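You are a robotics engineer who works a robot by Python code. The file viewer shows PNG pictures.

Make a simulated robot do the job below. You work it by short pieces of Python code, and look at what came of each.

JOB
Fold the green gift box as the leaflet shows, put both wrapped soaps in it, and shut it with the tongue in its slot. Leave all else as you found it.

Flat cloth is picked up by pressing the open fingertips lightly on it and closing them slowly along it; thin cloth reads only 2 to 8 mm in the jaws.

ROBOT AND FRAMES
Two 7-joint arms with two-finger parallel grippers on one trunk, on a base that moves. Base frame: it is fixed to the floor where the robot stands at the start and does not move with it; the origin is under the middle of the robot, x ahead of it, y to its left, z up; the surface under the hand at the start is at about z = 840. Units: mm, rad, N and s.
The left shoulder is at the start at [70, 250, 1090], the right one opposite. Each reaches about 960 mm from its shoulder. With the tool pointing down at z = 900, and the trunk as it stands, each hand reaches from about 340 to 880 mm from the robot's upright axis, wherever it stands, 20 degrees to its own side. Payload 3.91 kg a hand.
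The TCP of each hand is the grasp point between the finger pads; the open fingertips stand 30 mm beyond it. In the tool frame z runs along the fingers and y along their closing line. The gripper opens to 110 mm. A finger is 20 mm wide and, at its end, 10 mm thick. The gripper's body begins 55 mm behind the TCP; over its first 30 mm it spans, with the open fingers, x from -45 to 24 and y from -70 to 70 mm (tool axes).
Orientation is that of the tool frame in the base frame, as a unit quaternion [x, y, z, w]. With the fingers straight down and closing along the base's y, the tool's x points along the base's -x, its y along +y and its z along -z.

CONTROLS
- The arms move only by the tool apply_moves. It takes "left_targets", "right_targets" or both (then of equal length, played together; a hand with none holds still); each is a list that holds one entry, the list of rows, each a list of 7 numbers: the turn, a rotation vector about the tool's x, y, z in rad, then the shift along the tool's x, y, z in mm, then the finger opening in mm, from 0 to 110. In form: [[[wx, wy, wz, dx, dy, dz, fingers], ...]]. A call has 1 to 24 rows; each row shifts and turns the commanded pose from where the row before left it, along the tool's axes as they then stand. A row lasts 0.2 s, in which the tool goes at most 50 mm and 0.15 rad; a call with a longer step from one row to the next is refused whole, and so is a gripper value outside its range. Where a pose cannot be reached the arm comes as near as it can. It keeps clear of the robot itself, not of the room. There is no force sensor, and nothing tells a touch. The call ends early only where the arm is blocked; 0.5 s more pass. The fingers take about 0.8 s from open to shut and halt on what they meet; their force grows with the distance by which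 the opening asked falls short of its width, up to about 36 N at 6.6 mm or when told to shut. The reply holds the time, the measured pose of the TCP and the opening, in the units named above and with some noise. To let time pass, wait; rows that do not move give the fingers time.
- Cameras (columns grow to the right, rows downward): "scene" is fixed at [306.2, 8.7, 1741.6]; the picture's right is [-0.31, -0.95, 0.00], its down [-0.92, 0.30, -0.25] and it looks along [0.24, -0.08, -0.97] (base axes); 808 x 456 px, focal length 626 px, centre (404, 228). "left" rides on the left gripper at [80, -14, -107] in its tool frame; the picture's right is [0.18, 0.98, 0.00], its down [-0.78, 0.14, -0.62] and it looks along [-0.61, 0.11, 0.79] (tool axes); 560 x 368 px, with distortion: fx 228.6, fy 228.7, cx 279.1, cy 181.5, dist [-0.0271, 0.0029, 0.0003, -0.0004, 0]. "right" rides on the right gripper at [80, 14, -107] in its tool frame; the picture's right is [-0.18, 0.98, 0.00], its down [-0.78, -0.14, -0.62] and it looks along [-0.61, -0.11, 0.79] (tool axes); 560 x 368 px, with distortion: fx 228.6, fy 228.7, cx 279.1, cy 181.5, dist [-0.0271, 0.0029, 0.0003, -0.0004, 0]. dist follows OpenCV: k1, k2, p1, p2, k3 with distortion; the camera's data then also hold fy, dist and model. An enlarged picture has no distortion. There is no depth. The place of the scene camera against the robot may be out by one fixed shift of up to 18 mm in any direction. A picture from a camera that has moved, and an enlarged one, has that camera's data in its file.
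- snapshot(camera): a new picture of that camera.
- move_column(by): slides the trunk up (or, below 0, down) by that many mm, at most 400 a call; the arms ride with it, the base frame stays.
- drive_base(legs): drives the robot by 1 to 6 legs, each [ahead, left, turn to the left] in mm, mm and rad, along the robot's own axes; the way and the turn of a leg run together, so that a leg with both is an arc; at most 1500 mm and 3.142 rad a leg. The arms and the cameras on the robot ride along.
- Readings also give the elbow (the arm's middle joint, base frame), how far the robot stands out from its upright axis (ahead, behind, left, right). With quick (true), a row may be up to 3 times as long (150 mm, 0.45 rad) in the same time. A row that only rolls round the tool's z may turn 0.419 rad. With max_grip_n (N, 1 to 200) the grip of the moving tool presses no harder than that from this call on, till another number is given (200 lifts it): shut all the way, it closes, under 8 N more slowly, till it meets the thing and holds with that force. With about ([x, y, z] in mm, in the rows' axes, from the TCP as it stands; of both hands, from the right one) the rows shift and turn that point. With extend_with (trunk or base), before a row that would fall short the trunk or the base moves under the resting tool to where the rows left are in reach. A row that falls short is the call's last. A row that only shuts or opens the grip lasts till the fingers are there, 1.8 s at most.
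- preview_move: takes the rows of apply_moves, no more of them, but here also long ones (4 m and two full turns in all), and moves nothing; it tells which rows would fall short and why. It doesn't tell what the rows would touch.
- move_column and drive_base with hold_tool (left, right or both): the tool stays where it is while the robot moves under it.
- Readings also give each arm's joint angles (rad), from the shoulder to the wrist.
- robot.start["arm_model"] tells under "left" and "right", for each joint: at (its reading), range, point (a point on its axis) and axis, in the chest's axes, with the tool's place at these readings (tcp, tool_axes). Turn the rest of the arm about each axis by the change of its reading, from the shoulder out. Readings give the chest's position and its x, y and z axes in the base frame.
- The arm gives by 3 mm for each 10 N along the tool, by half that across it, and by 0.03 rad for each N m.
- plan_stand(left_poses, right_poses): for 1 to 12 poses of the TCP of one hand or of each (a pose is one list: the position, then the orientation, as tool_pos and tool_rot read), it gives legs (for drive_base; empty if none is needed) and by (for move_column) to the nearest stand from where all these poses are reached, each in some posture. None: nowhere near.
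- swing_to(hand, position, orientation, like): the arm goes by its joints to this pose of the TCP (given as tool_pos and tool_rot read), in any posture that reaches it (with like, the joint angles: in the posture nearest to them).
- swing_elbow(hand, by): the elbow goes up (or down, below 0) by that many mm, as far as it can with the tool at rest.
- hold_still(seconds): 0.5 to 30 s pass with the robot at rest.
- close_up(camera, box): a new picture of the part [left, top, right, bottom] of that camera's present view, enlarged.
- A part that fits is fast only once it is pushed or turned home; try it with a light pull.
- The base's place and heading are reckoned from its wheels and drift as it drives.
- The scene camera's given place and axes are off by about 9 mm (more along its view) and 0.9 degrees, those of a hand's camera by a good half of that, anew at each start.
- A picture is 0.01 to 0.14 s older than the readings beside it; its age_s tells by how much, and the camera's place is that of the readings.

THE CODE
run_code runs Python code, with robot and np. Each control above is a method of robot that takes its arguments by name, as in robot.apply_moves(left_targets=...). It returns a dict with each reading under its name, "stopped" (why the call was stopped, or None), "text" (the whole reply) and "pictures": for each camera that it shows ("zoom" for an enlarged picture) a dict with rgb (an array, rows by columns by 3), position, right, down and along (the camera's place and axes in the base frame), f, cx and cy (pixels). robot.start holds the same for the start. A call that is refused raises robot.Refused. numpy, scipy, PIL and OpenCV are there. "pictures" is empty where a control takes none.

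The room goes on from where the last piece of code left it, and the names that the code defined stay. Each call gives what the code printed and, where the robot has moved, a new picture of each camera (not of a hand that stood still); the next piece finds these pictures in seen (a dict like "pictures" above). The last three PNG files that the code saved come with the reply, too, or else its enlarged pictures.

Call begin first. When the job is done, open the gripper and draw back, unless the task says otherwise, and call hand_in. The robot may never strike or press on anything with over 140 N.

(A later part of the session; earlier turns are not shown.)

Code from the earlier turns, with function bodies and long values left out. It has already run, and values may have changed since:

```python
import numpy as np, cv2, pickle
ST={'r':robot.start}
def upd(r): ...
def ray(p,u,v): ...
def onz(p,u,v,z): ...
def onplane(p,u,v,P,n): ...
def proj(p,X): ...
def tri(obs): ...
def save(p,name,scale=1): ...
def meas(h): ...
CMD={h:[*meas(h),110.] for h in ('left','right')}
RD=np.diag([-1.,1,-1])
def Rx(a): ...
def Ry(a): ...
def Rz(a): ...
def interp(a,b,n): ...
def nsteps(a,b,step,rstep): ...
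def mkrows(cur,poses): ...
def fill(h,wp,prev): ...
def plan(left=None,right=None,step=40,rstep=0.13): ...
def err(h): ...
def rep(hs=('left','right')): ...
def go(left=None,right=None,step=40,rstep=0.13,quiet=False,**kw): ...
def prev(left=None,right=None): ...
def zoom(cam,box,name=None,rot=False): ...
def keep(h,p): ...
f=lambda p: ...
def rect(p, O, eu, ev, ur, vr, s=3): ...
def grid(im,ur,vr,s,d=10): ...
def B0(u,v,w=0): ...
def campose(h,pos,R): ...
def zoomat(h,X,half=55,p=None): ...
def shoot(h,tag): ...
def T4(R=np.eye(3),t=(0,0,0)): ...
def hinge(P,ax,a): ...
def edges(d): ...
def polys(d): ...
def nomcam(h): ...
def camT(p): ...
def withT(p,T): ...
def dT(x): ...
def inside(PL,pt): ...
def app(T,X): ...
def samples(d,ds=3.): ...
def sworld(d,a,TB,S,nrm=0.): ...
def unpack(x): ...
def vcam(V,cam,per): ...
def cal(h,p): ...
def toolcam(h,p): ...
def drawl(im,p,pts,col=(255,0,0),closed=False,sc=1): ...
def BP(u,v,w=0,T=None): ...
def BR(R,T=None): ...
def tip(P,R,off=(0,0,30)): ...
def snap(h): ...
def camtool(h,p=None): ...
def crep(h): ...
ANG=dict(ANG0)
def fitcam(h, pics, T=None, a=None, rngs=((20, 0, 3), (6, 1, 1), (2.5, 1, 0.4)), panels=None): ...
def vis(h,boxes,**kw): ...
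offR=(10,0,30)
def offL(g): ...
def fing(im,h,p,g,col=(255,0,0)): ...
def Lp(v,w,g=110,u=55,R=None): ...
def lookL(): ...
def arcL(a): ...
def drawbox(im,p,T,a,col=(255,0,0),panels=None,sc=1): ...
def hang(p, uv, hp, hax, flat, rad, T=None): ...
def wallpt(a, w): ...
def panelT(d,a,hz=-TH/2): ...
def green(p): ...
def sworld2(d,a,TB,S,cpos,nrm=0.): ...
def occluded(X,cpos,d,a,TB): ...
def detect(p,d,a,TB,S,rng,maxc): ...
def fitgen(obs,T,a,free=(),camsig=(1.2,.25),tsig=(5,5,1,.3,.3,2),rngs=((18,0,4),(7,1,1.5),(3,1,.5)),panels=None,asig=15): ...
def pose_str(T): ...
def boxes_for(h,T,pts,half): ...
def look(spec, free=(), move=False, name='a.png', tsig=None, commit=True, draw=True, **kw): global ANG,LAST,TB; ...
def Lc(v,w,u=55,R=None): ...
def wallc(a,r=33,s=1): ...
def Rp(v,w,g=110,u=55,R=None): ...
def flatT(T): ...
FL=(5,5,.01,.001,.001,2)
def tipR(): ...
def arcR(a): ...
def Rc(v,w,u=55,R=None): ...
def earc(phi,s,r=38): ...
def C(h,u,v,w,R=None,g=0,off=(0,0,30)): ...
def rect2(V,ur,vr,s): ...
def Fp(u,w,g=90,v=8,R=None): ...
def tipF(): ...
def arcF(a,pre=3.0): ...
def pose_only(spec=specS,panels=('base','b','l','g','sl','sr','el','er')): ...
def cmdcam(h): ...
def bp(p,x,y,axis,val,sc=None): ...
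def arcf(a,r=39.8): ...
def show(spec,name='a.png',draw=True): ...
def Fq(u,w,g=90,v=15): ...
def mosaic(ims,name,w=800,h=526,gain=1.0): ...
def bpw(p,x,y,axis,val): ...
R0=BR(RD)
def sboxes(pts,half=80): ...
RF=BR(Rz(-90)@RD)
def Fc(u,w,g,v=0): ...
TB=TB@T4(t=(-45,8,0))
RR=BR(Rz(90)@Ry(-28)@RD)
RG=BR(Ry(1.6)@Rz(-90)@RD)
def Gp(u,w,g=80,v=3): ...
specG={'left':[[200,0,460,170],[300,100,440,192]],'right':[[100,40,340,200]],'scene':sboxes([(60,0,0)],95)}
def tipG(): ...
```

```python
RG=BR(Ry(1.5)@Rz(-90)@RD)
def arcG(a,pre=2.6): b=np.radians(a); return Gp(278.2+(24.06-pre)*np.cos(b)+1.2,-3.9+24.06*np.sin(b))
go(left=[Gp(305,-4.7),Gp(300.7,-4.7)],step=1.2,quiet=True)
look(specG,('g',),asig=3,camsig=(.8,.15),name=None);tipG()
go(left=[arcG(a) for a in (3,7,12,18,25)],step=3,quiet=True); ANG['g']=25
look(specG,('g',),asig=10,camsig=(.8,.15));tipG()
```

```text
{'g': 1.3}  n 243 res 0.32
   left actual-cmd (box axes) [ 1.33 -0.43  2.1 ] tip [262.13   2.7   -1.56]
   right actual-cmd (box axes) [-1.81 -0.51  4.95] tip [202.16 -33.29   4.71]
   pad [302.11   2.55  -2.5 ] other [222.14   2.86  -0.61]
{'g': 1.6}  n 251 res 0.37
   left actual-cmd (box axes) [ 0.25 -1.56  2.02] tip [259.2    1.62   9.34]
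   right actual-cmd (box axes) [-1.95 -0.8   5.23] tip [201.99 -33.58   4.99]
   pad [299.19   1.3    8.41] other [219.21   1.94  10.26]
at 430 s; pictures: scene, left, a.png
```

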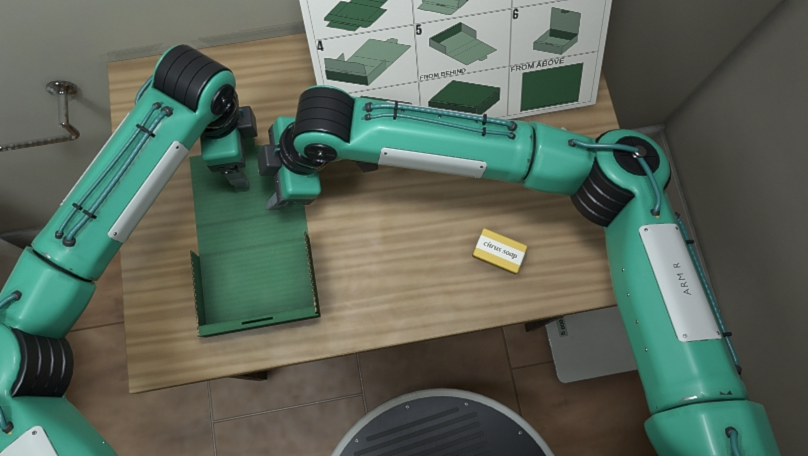

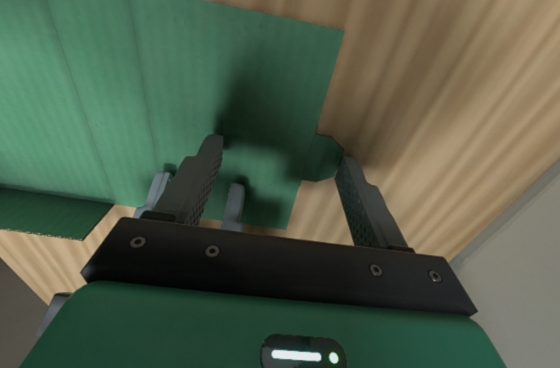

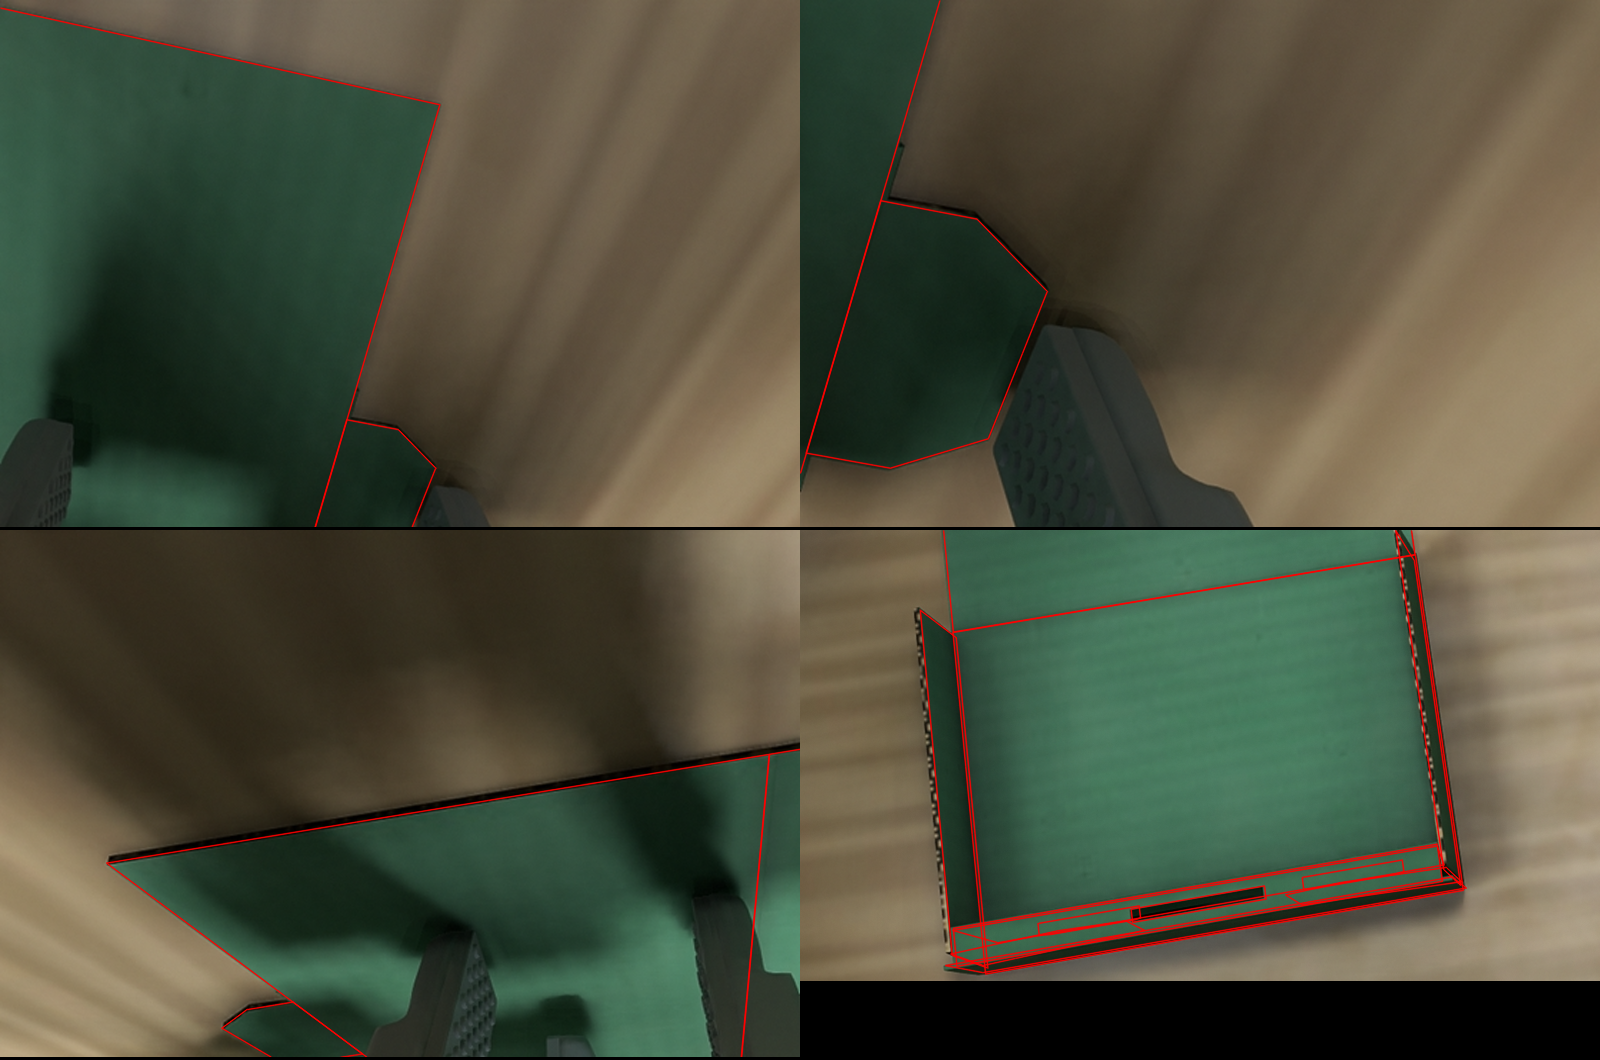

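```python
def arcG(a,pre=3.0): b=np.radians(a); return Gp(278.2+(24.06-pre)*np.cos(b)-0.2,-4.2+24.06*np.sin(b))
go(left=[Gp(307,6),Gp(307,-3),Gp(305,-4.7)],step=3,quiet=True)
look(specG,('g',),move=True,tsig=FL,asig=3,camsig=(.8,.15),name=None);tipG()
RG=BR(Ry(1.5)@Rz(-90)@RD)
go(left=[Gp(302,-4.7),Gp(299,-4.7)],step=1.2,quiet=True)
go(left=[arcG(a) for a in (3,7,12)],step=1.2,quiet=True); ANG['g']=12
look(specG,('g',),asig=10,camsig=(.8,.15));tipG()
```

```text
{'g': 1.8} pos [435.31 169.49 842.29] yaw -7.39 pitch -0.00 roll 0.00 n 245 res 0.28
   left actual-cmd (box axes) [-0.69 -0.22  2.25] tip [265.26   2.53  -1.4 ]
   right actual-cmd (box axes) [-2.59 -0.48  5.03] tip [202.11 -33.38   4.78]
   pad [305.25   2.18  -2.46] other [225.28   2.88  -0.34]
{'g': 1.9}  n 231 res 0.39
   left actual-cmd (box axes) [ 0.12 -1.63  2.06] tip [258.78   1.59   3.91]
   right actual-cmd (box axes) [-1.75 -0.06  4.86] tip [202.96 -32.94   4.6 ]
   pad [298.77   1.23   2.93] other [218.8    1.94   4.89]
at 435 s; pictures: scene, left, a.png
```

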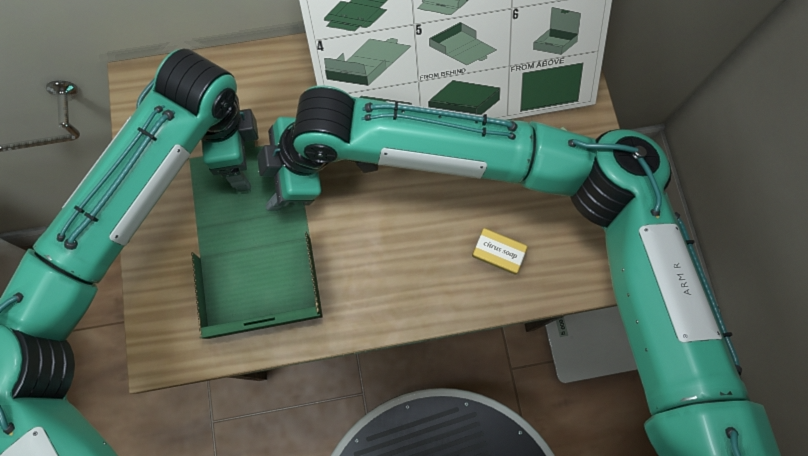

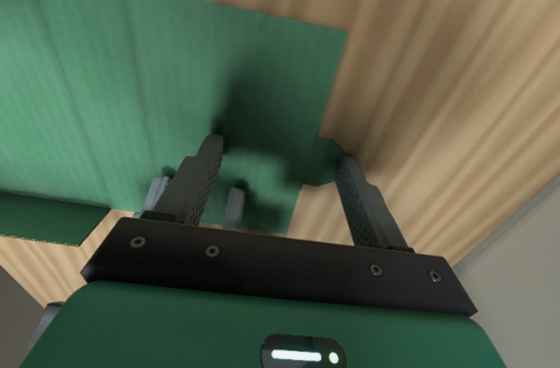

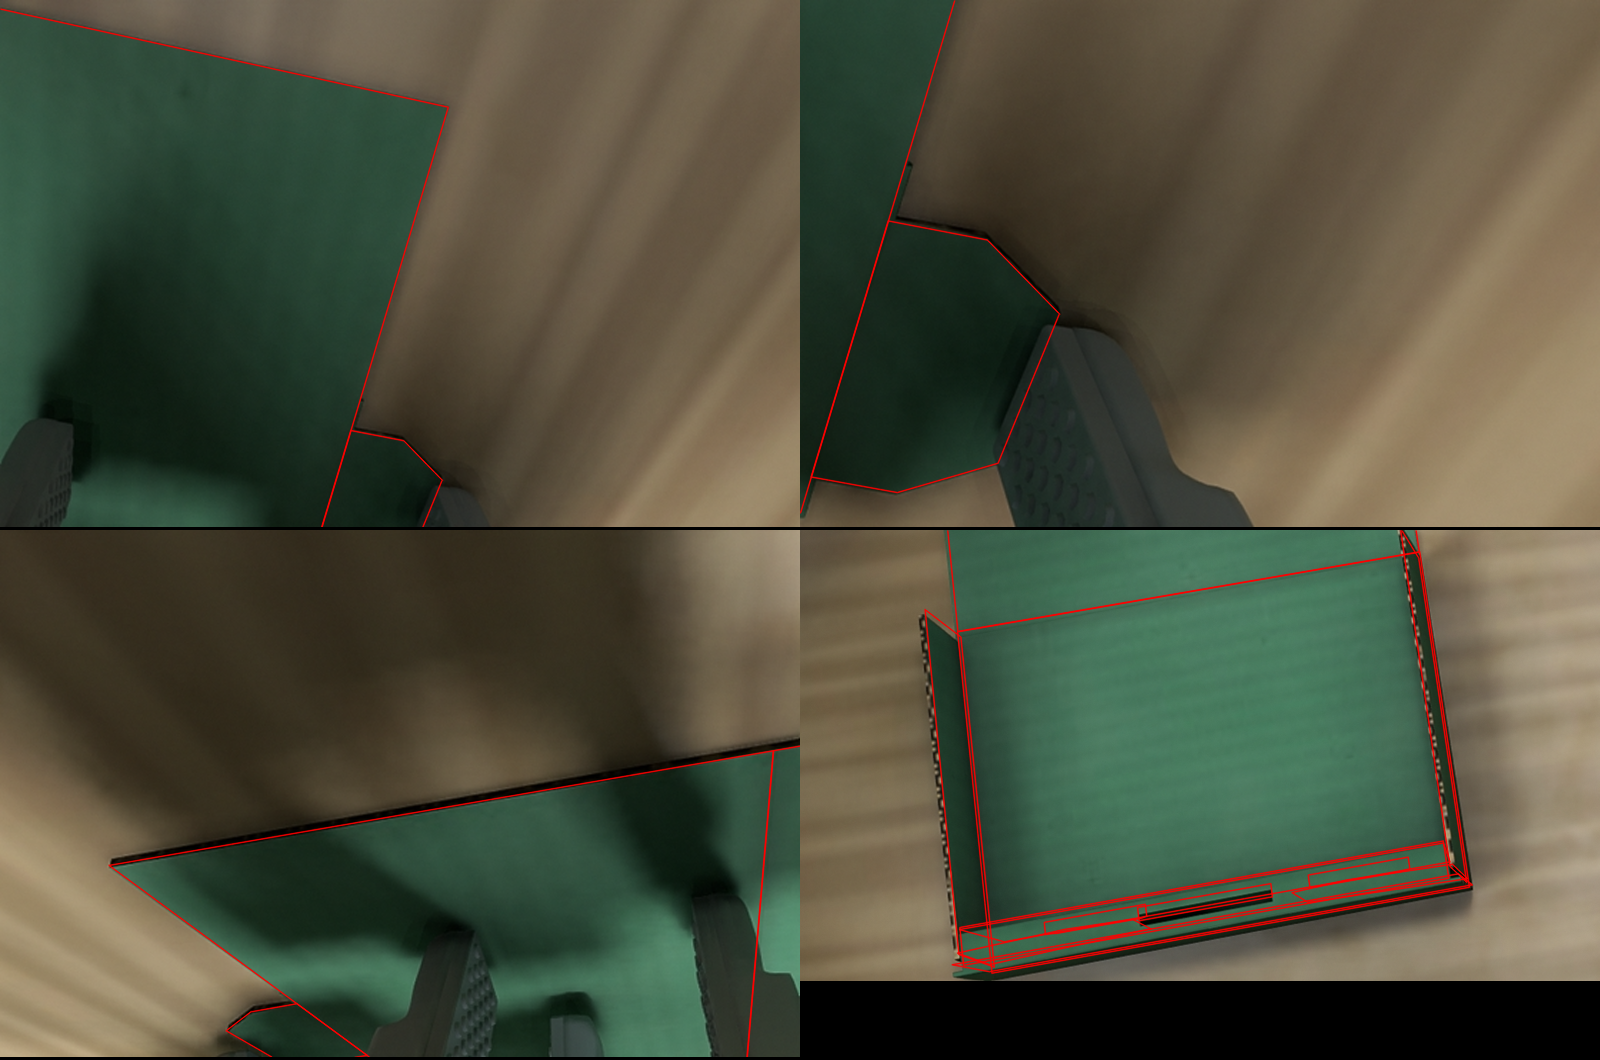

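```python
go(left=[Gp(312,25)],step=10,quiet=True)
go(right=[(CMD['right'][0]+[0,0,14],)],step=4,quiet=True)
look(specG,('g',),move=True,tsig=FL,asig=3,camsig=(.8,.15),name=None)
RR2=BR(Rz(90)@Ry(-42)@RD)
go(right=[(tip(BP(192,-16,10),RR2,offR),RR2,26)]*3,step=10,quiet=True)
go(right=[(tip(BP(192,-16,-5.5),RR2,offR),RR2,26)],step=3)
RG=BR(Ry(1.6)@Rz(-90)@RD)
def Gp(u,w,g=70,v=2): return (tip(BP(u,v,w),RG,(0,g/2,30)),RG,g)
go(left=[Gp(309,20)]*3+[Gp(307,-2),Gp(305,-4.7)],step=5)
look(specG,('g',),move=True,tsig=FL,asig=3,camsig=(.8,.15));tipG()
```

```text
{'g': 2.1} pos [434.6  167.04 842.29] yaw -6.81 pitch -0.00 roll 0.00 n 257 res 0.28
   left actual-cmd (box axes) [ 0.95 -1.19  1.32] tip [273.34   1.63  27.36]
   right actual-cmd (box axes) [-1.83  0.16 -0.27] tip [202.96 -32.49  13.37]
right pos [620.6 114.8 870.3] err [-1.25 -1.03  4.52] rot err [ 0.61 -0.15  0.08] open 25.9 q [1.208, 0.278, -1.265, 1.522, 1.433, -1.031, -0.34]
left pos [702.6 138.1 872.1] err [-1.17  1.2   3.54] rot err [-0.1   0.03 -0.16] open 69.7 q [1.438, 0.422, -1.408, 1.267, 1.438, -1.655, -0.86]
{'g': 1.7} pos [435.07 167.31 842.29] yaw -6.84 pitch -0.00 roll 0.00 n 275 res 0.26
   left actual-cmd (box axes) [-0.82 -0.38  1.96] tip [268.77   1.49  -1.76]
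   right actual-cmd (box axes) [-2.   -0.01  5.19] tip [189.62  -8.55   6.61]
   pad [303.76   1.42  -2.71] other [233.78   1.56  -0.81]
at 443 s; pictures: scene, right, left, a.png
```

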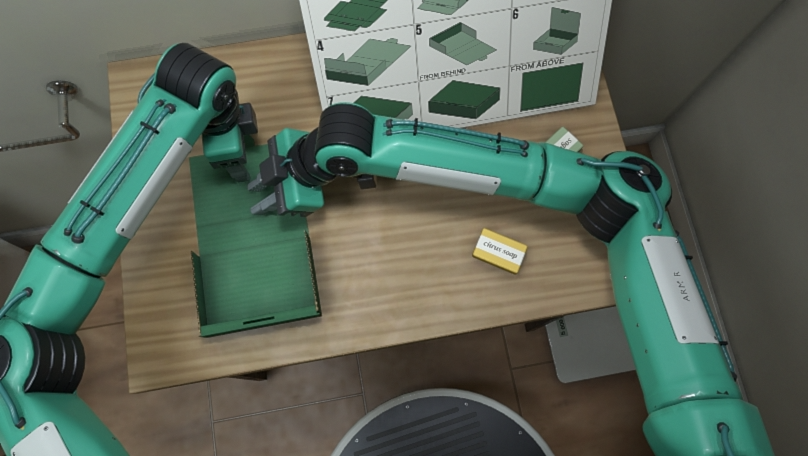

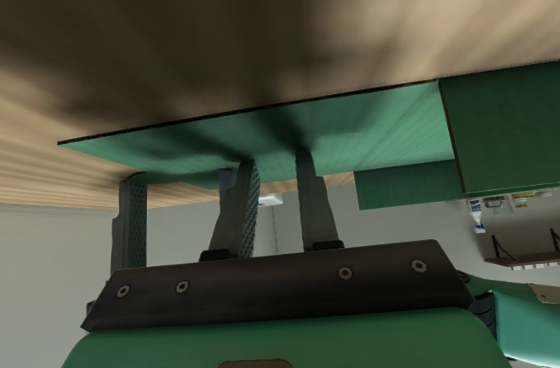

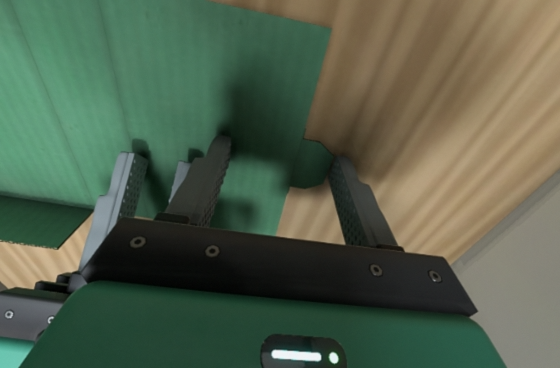

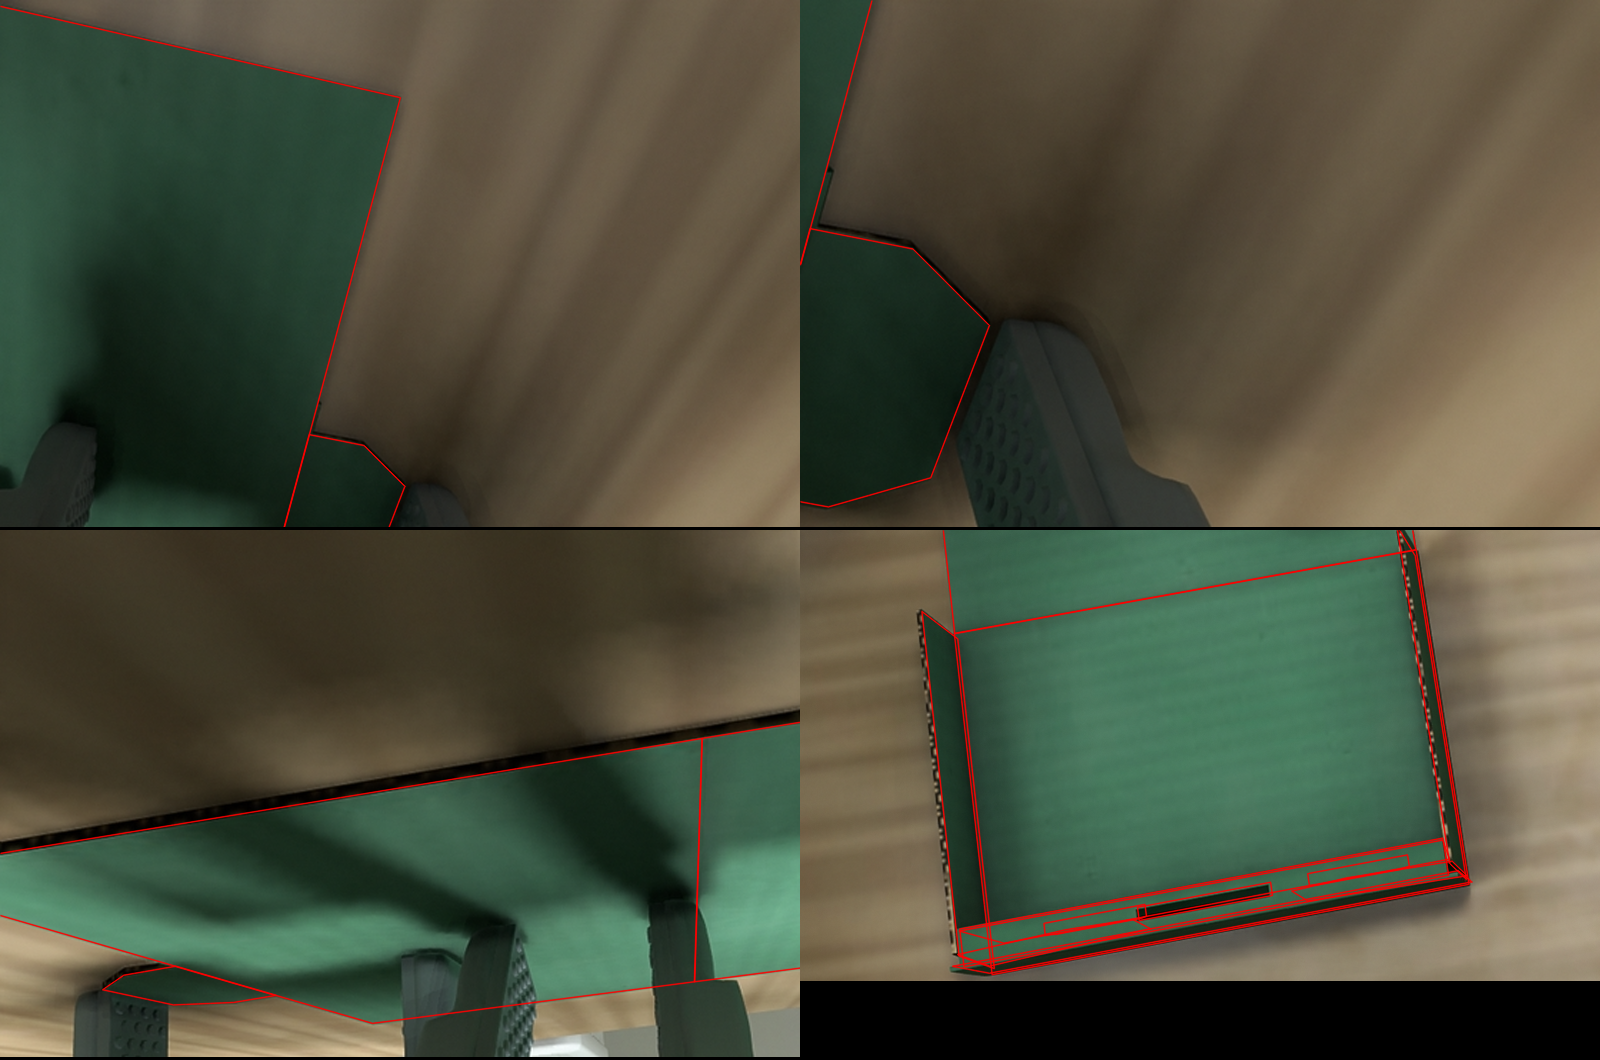

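```python
ims=[]
def zt(): ims.append(zoom('right',[115,155,185,201])['rgb'])
go(left=[Gp(302,-4.7),Gp(298.6,-4.7)],step=1.2,quiet=True); zt()
for u,w in ((298.6,-3),(298.5,-1.5),(298.3,0.5)):
    go(left=[Gp(u,w)],quiet=True); zt()
mosaic(ims,'b.png',gain=1.5); ANG['g']=11
look(specG,('g',),move=True,tsig=FL,asig=10,camsig=(.8,.15),name=None);tipG()
```

```text
{'g': 15.9} pos [433.76 166.17 842.29] yaw -6.50 pitch -0.00 roll 0.00 n 276 res 0.24
   left actual-cmd (box axes) [ 1.43 -0.4   2.42] tip [266.13   1.38   3.89]
   right actual-cmd (box axes) [-3.11 -0.52  5.36] tip [189.46  -8.95   6.76]
   pad [301.12   1.21   3.15] other [231.13   1.55   4.64]
at 446 s; pictures: scene, left, b.png
```

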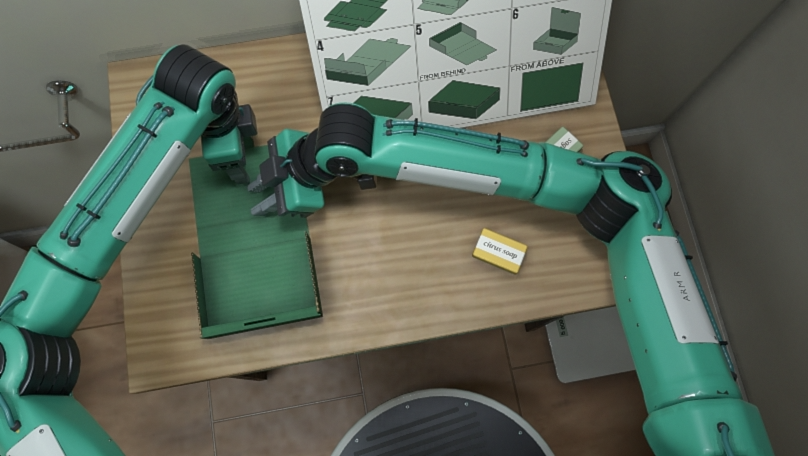

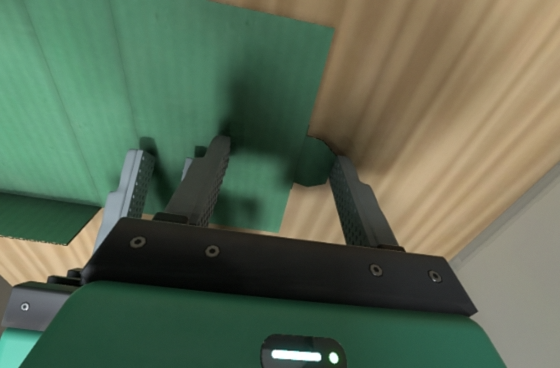

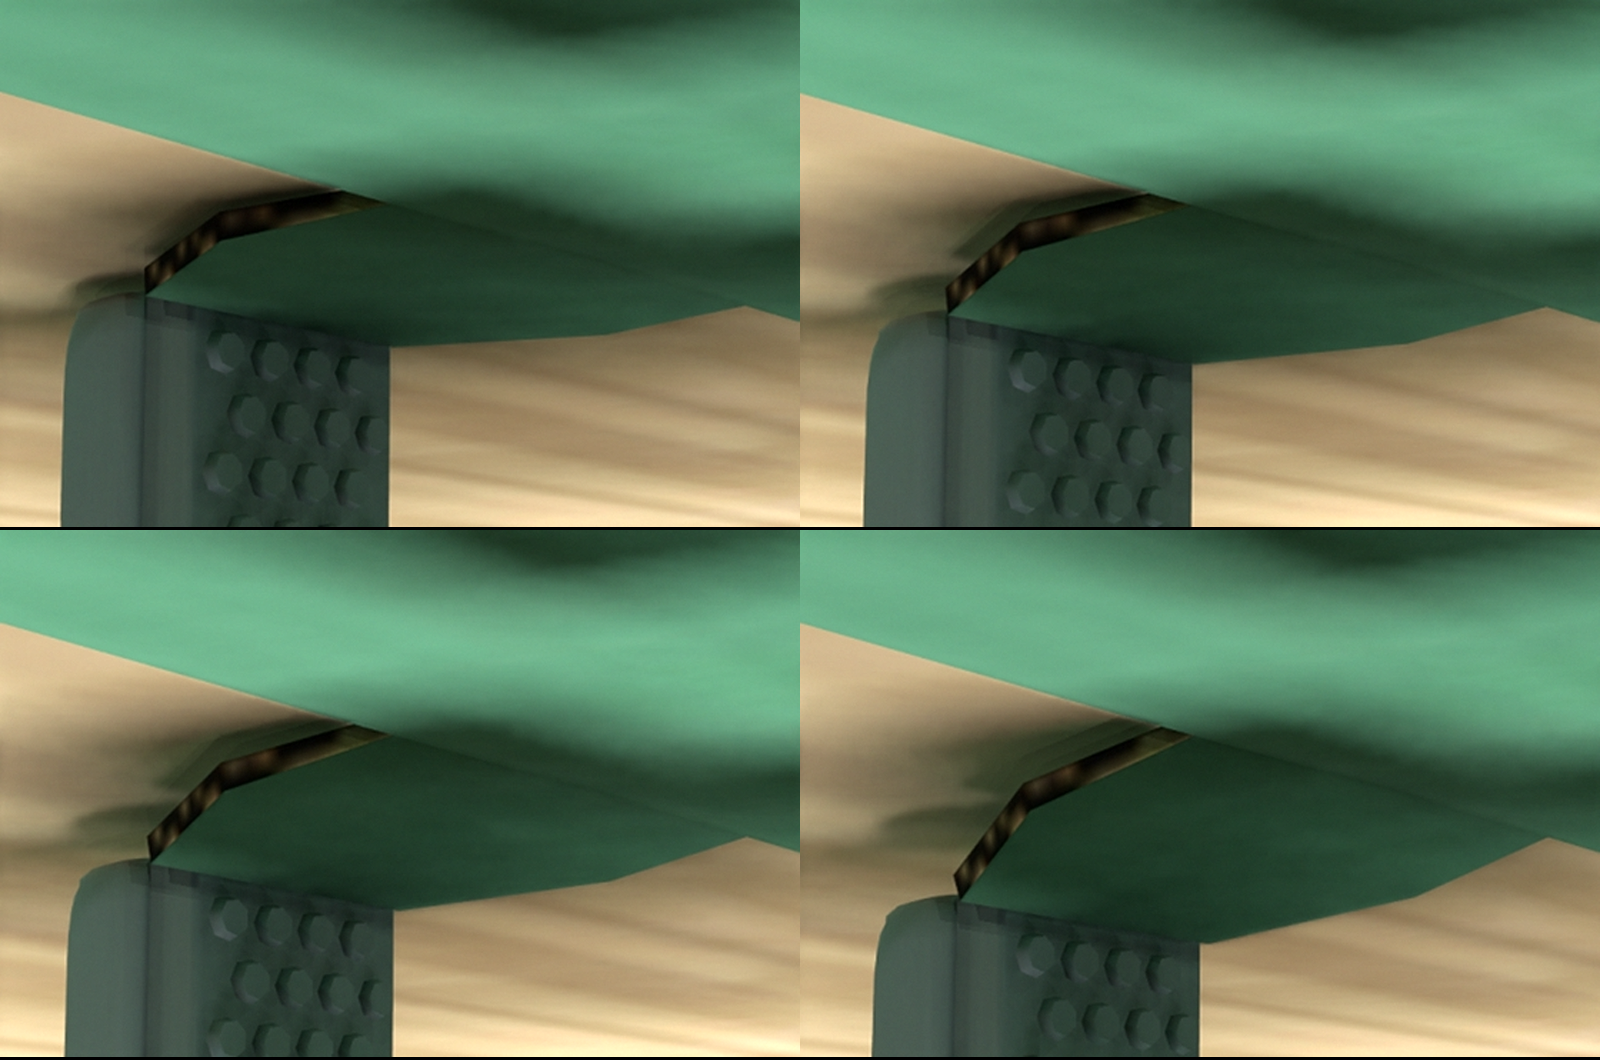

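```python
RG=BR(Ry(1.6)@Rz(-90)@RD)
def arcG(a): b=np.radians(a); return Gp(278.2+22.2*np.cos(b)-0.1,0.5+22.8*(np.sin(b)-np.sin(np.radians(16))))
go(left=[arcG(a) for a in (20,25,30,35,40,45,50,55,60)],step=3,quiet=True); ANG['g']=60
specG={'left':[[200,0,460,170],[280,110,420,202]],'right':[[60,100,260,232]],'scene':sboxes([(60,0,0)],95)}
look(specG,('g',),move=True,tsig=FL,asig=6,camsig=(.8,.15));tipG()
```

```text
{'g': 67.6} pos [433.42 165.82 842.29] yaw -6.51 pitch -0.00 roll 0.00 n 275 res 0.21
   left actual-cmd (box axes) [-1.2  -1.21  2.79] tip [253.36   1.23  17.73]
   right actual-cmd (box axes) [-3.17 -0.84  5.44] tip [189.67  -8.86   6.82]
   pad [288.35   1.04  16.8 ] other [218.37   1.43  18.66]
at 448 s; pictures: scene, left, a.png
```

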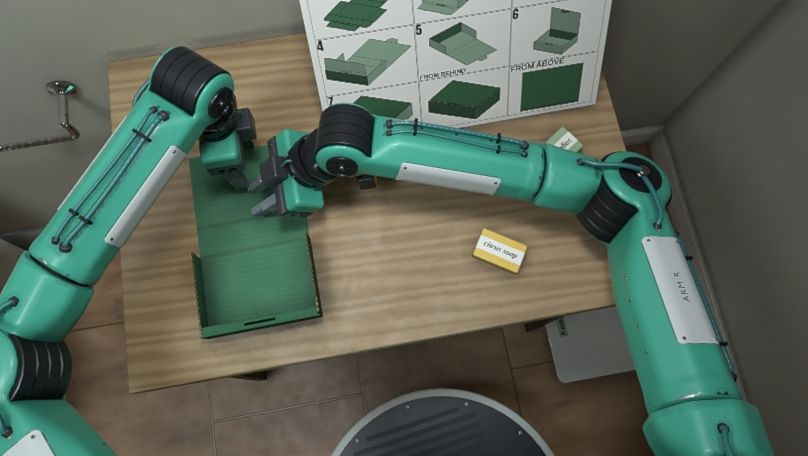

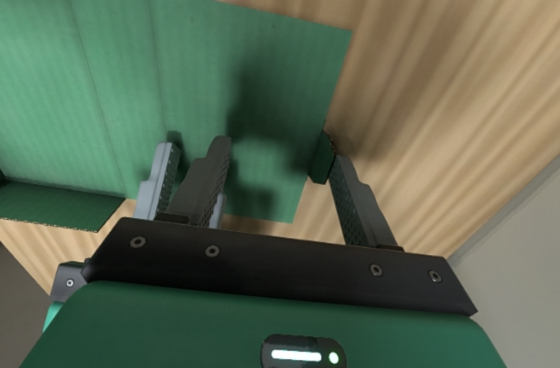

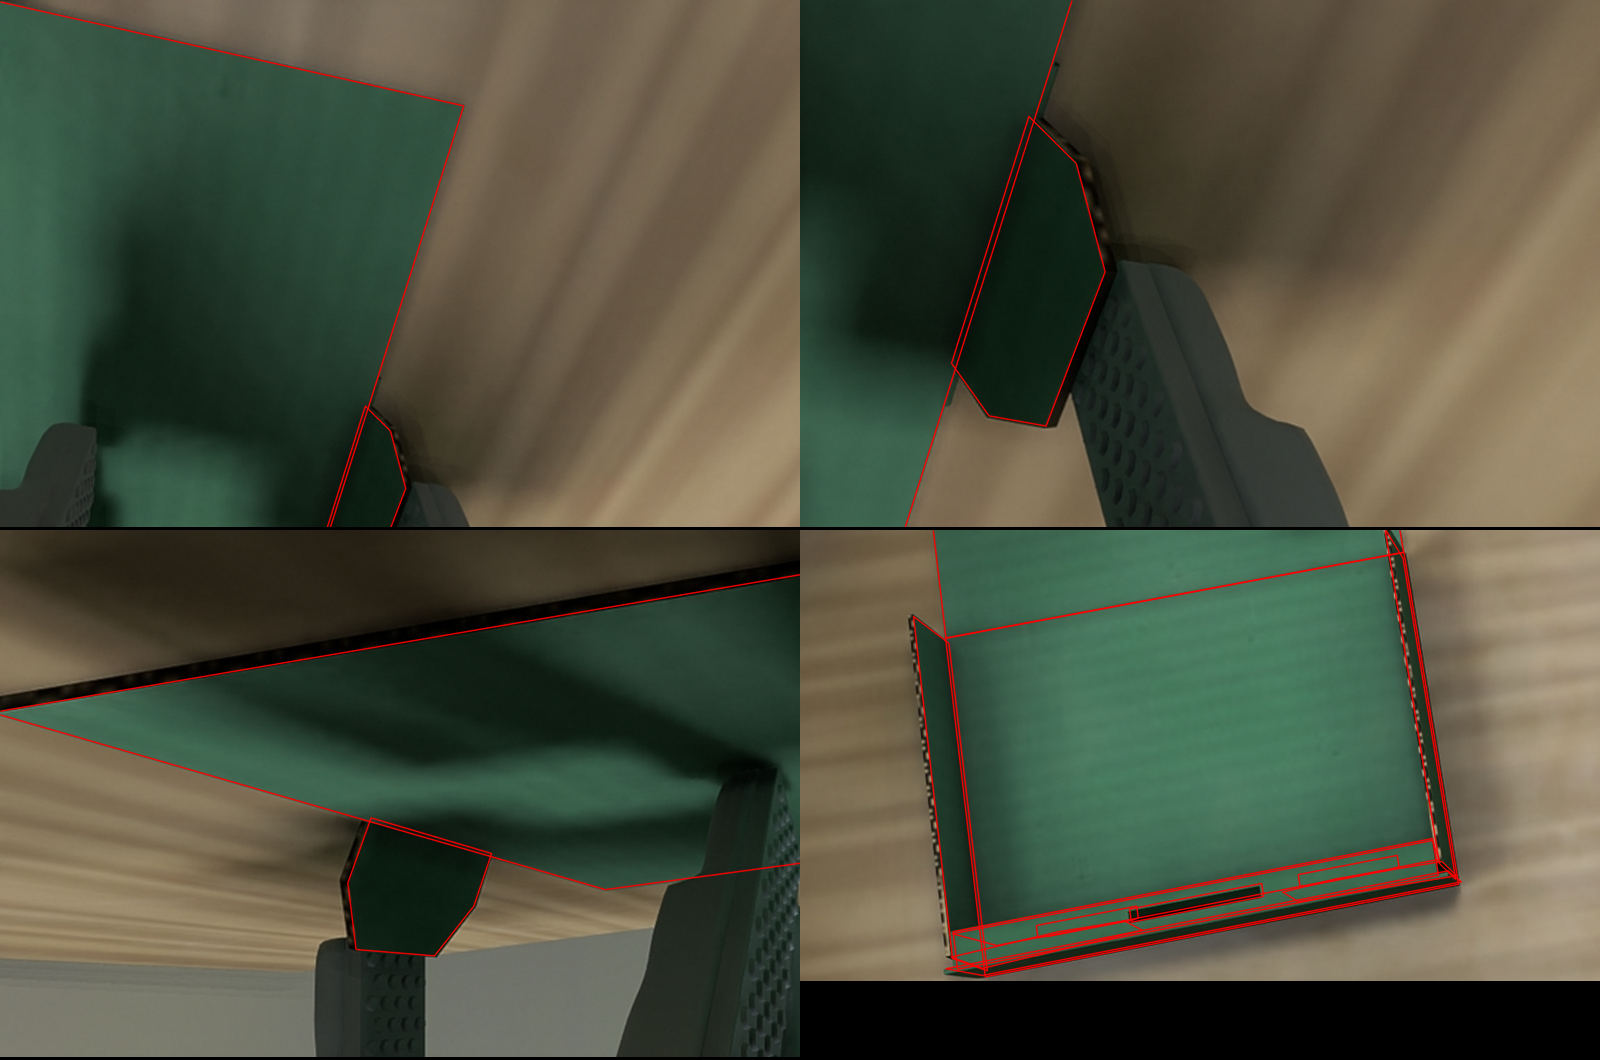

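```python
ps=[snap(h) for h in ['left','right','scene']]
z=zoom('scene',[150,200,400,341])
mosaic([ps[0]['rgb'],ps[1]['rgb'],ps[2]['rgb'],z['rgb']],'a.png')
look(specG,['g'],name='b.png'); tipG()
```

```text
{'g': 67.5}  n 277 res 0.20
   left actual-cmd (box axes) [-1.2  -1.25  2.77] tip [253.36   1.22  17.71]
   right actual-cmd (box axes) [-2.96 -0.43  5.19] tip [189.91  -8.45   6.58]
   pad [288.35   1.03  16.78] other [218.38   1.41  18.64]
at 448 s; pictures: a.png, b.png
```

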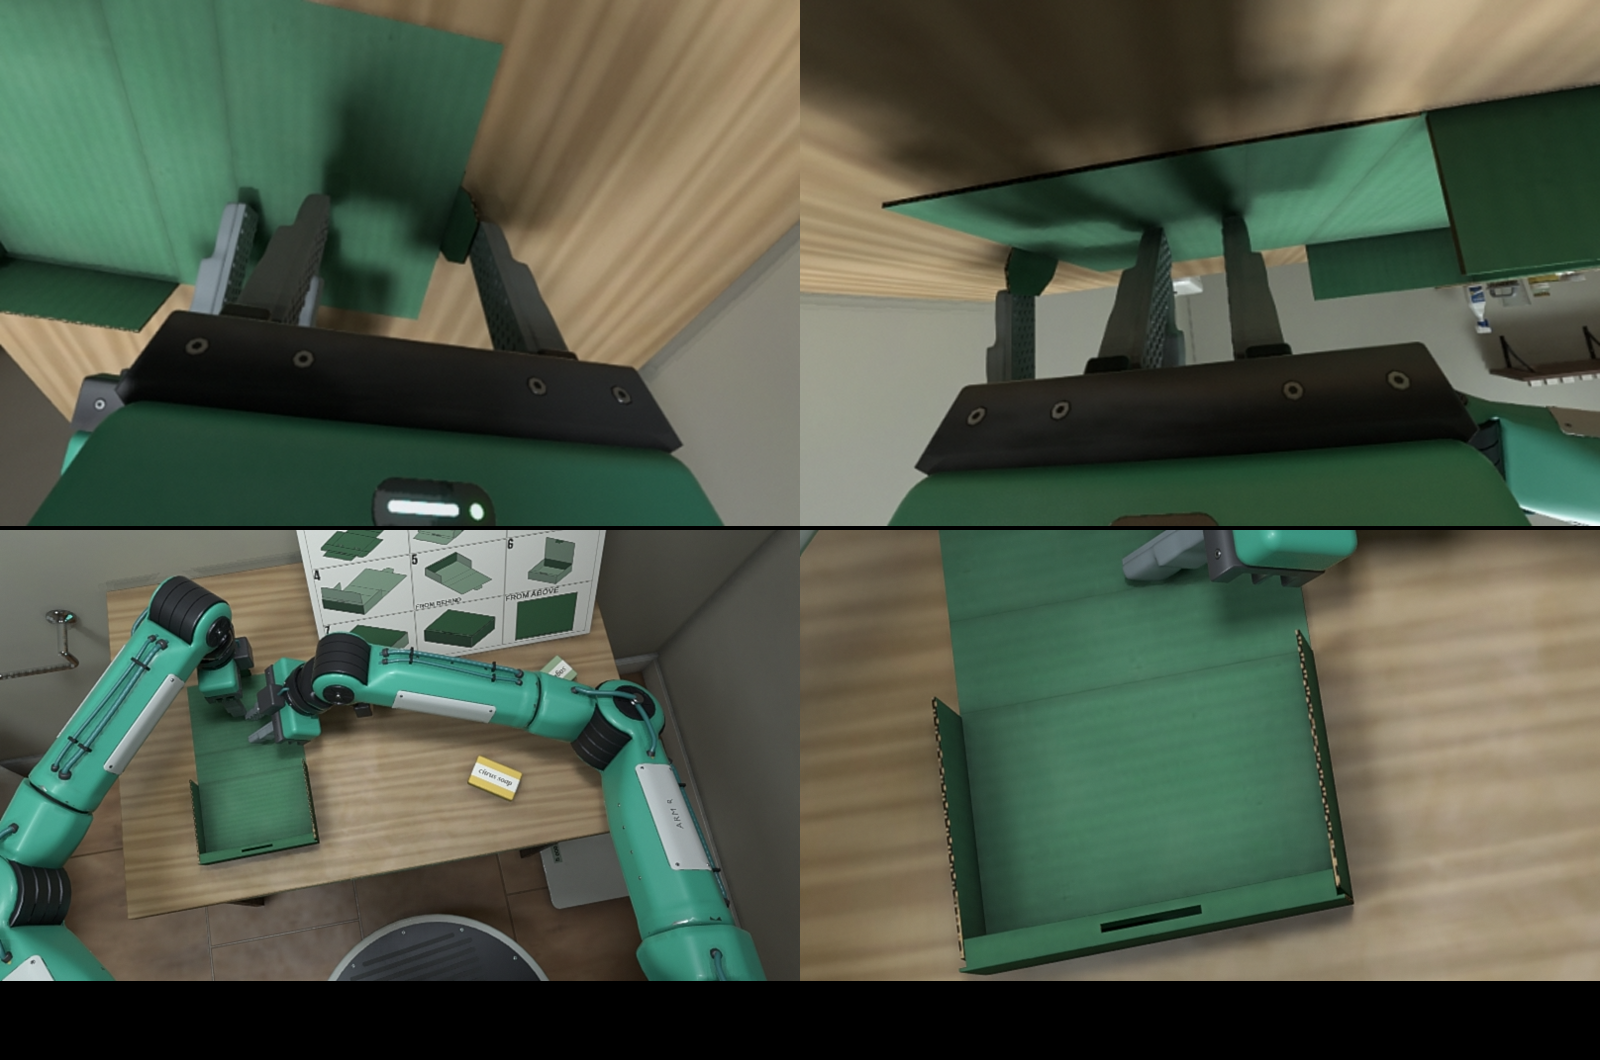

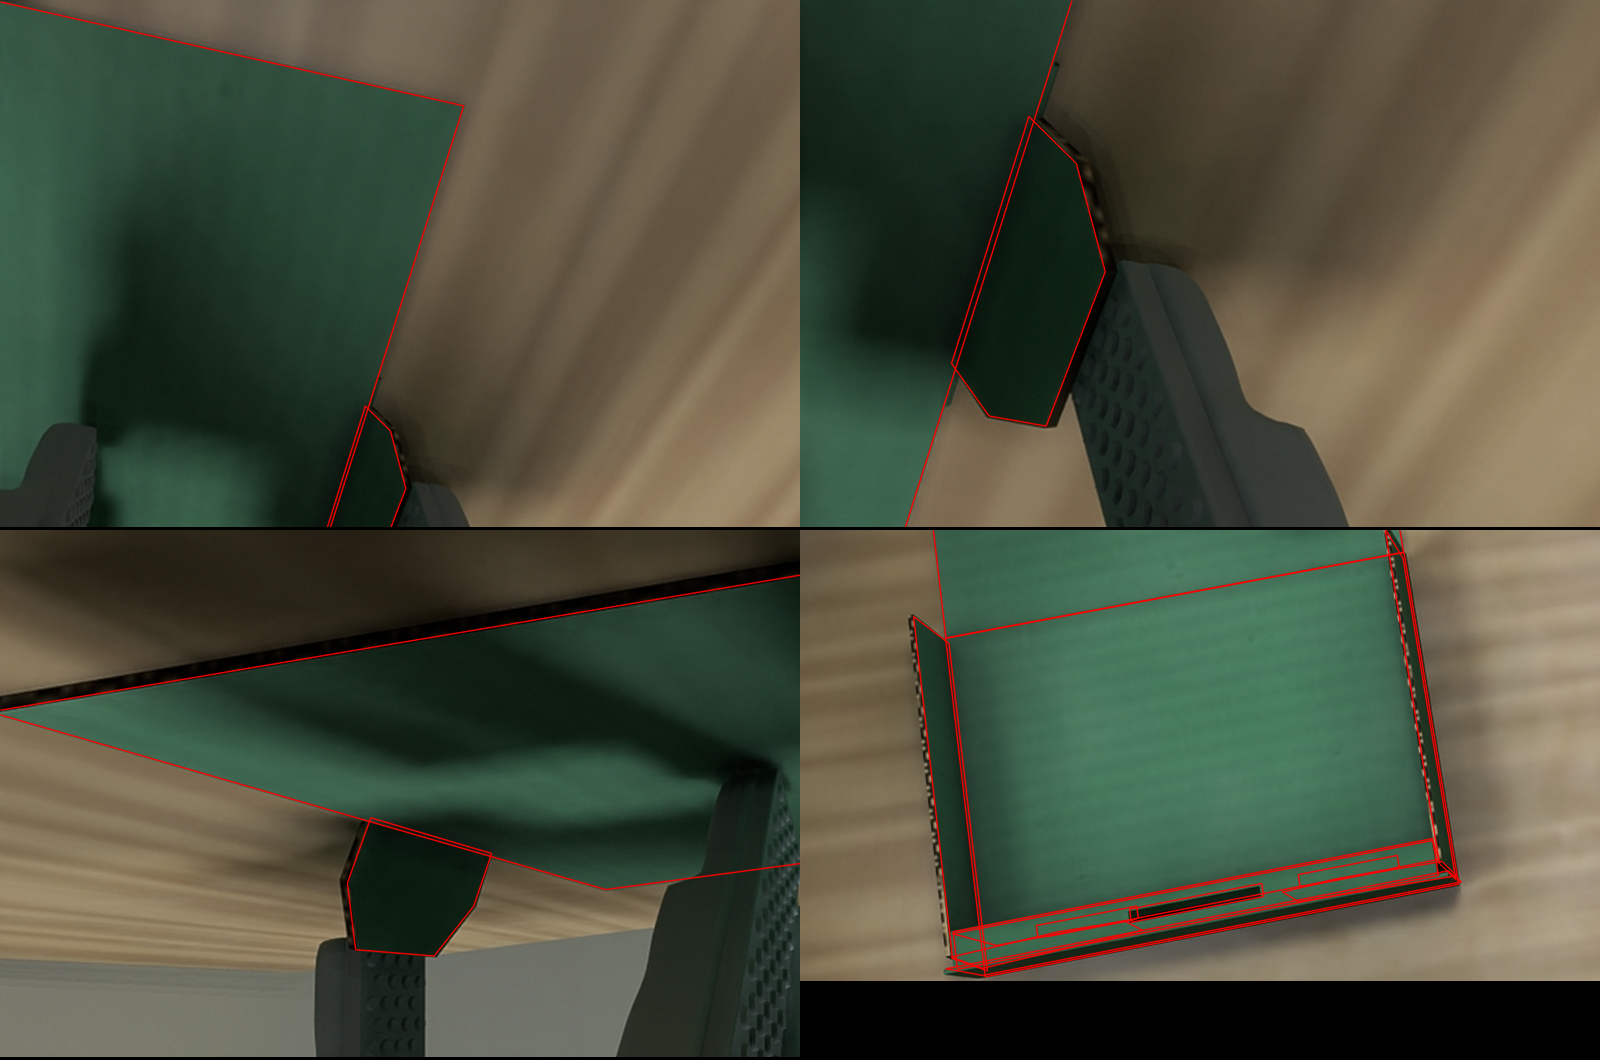

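```python
def garc(th,r=16,g=34):
    t=np.radians(th); u=278.2+r*np.cos(t)+1.5*np.sin(t); w=r*np.sin(t)-1.5*np.cos(t)
    return Gp(u+1.2,w-2.8,g=g,v=2)
# back off 2 mm while narrowing, so the pad does not jerk the tongue
go(left=[Gp(289.6,14,g=58),Gp(289.6,14,g=46),Gp(289.6,14,g=34),Gp(289.6,14,g=34)],quiet=True)
go(left=[Gp(285,13.7,g=34),garc(90),garc(100),garc(110)],step=4)
ANG['g']=110
look(specG,['g'],name='b.png'); tipG()
```

```text
left pos [690.  139.7 888.2] err [-1.15  1.28  2.69] rot err [ 0.07  0.02 -0.15] open 33.8 q [1.445, 0.449, -1.384, 1.326, 1.445, -1.688, -0.822]
{'g': 106.6}  n 265 res 0.23
   left actual-cmd (box axes) [-0.47 -0.96 -0.74] tip [257.95   1.14  12.48]
   right actual-cmd (box axes) [-3.32 -1.01  5.52] tip [189.54  -9.03   6.91]
   pad [274.94   1.13  12.05] other [240.96   1.15  12.91]
at 450 s; pictures: scene, left, b.png
```

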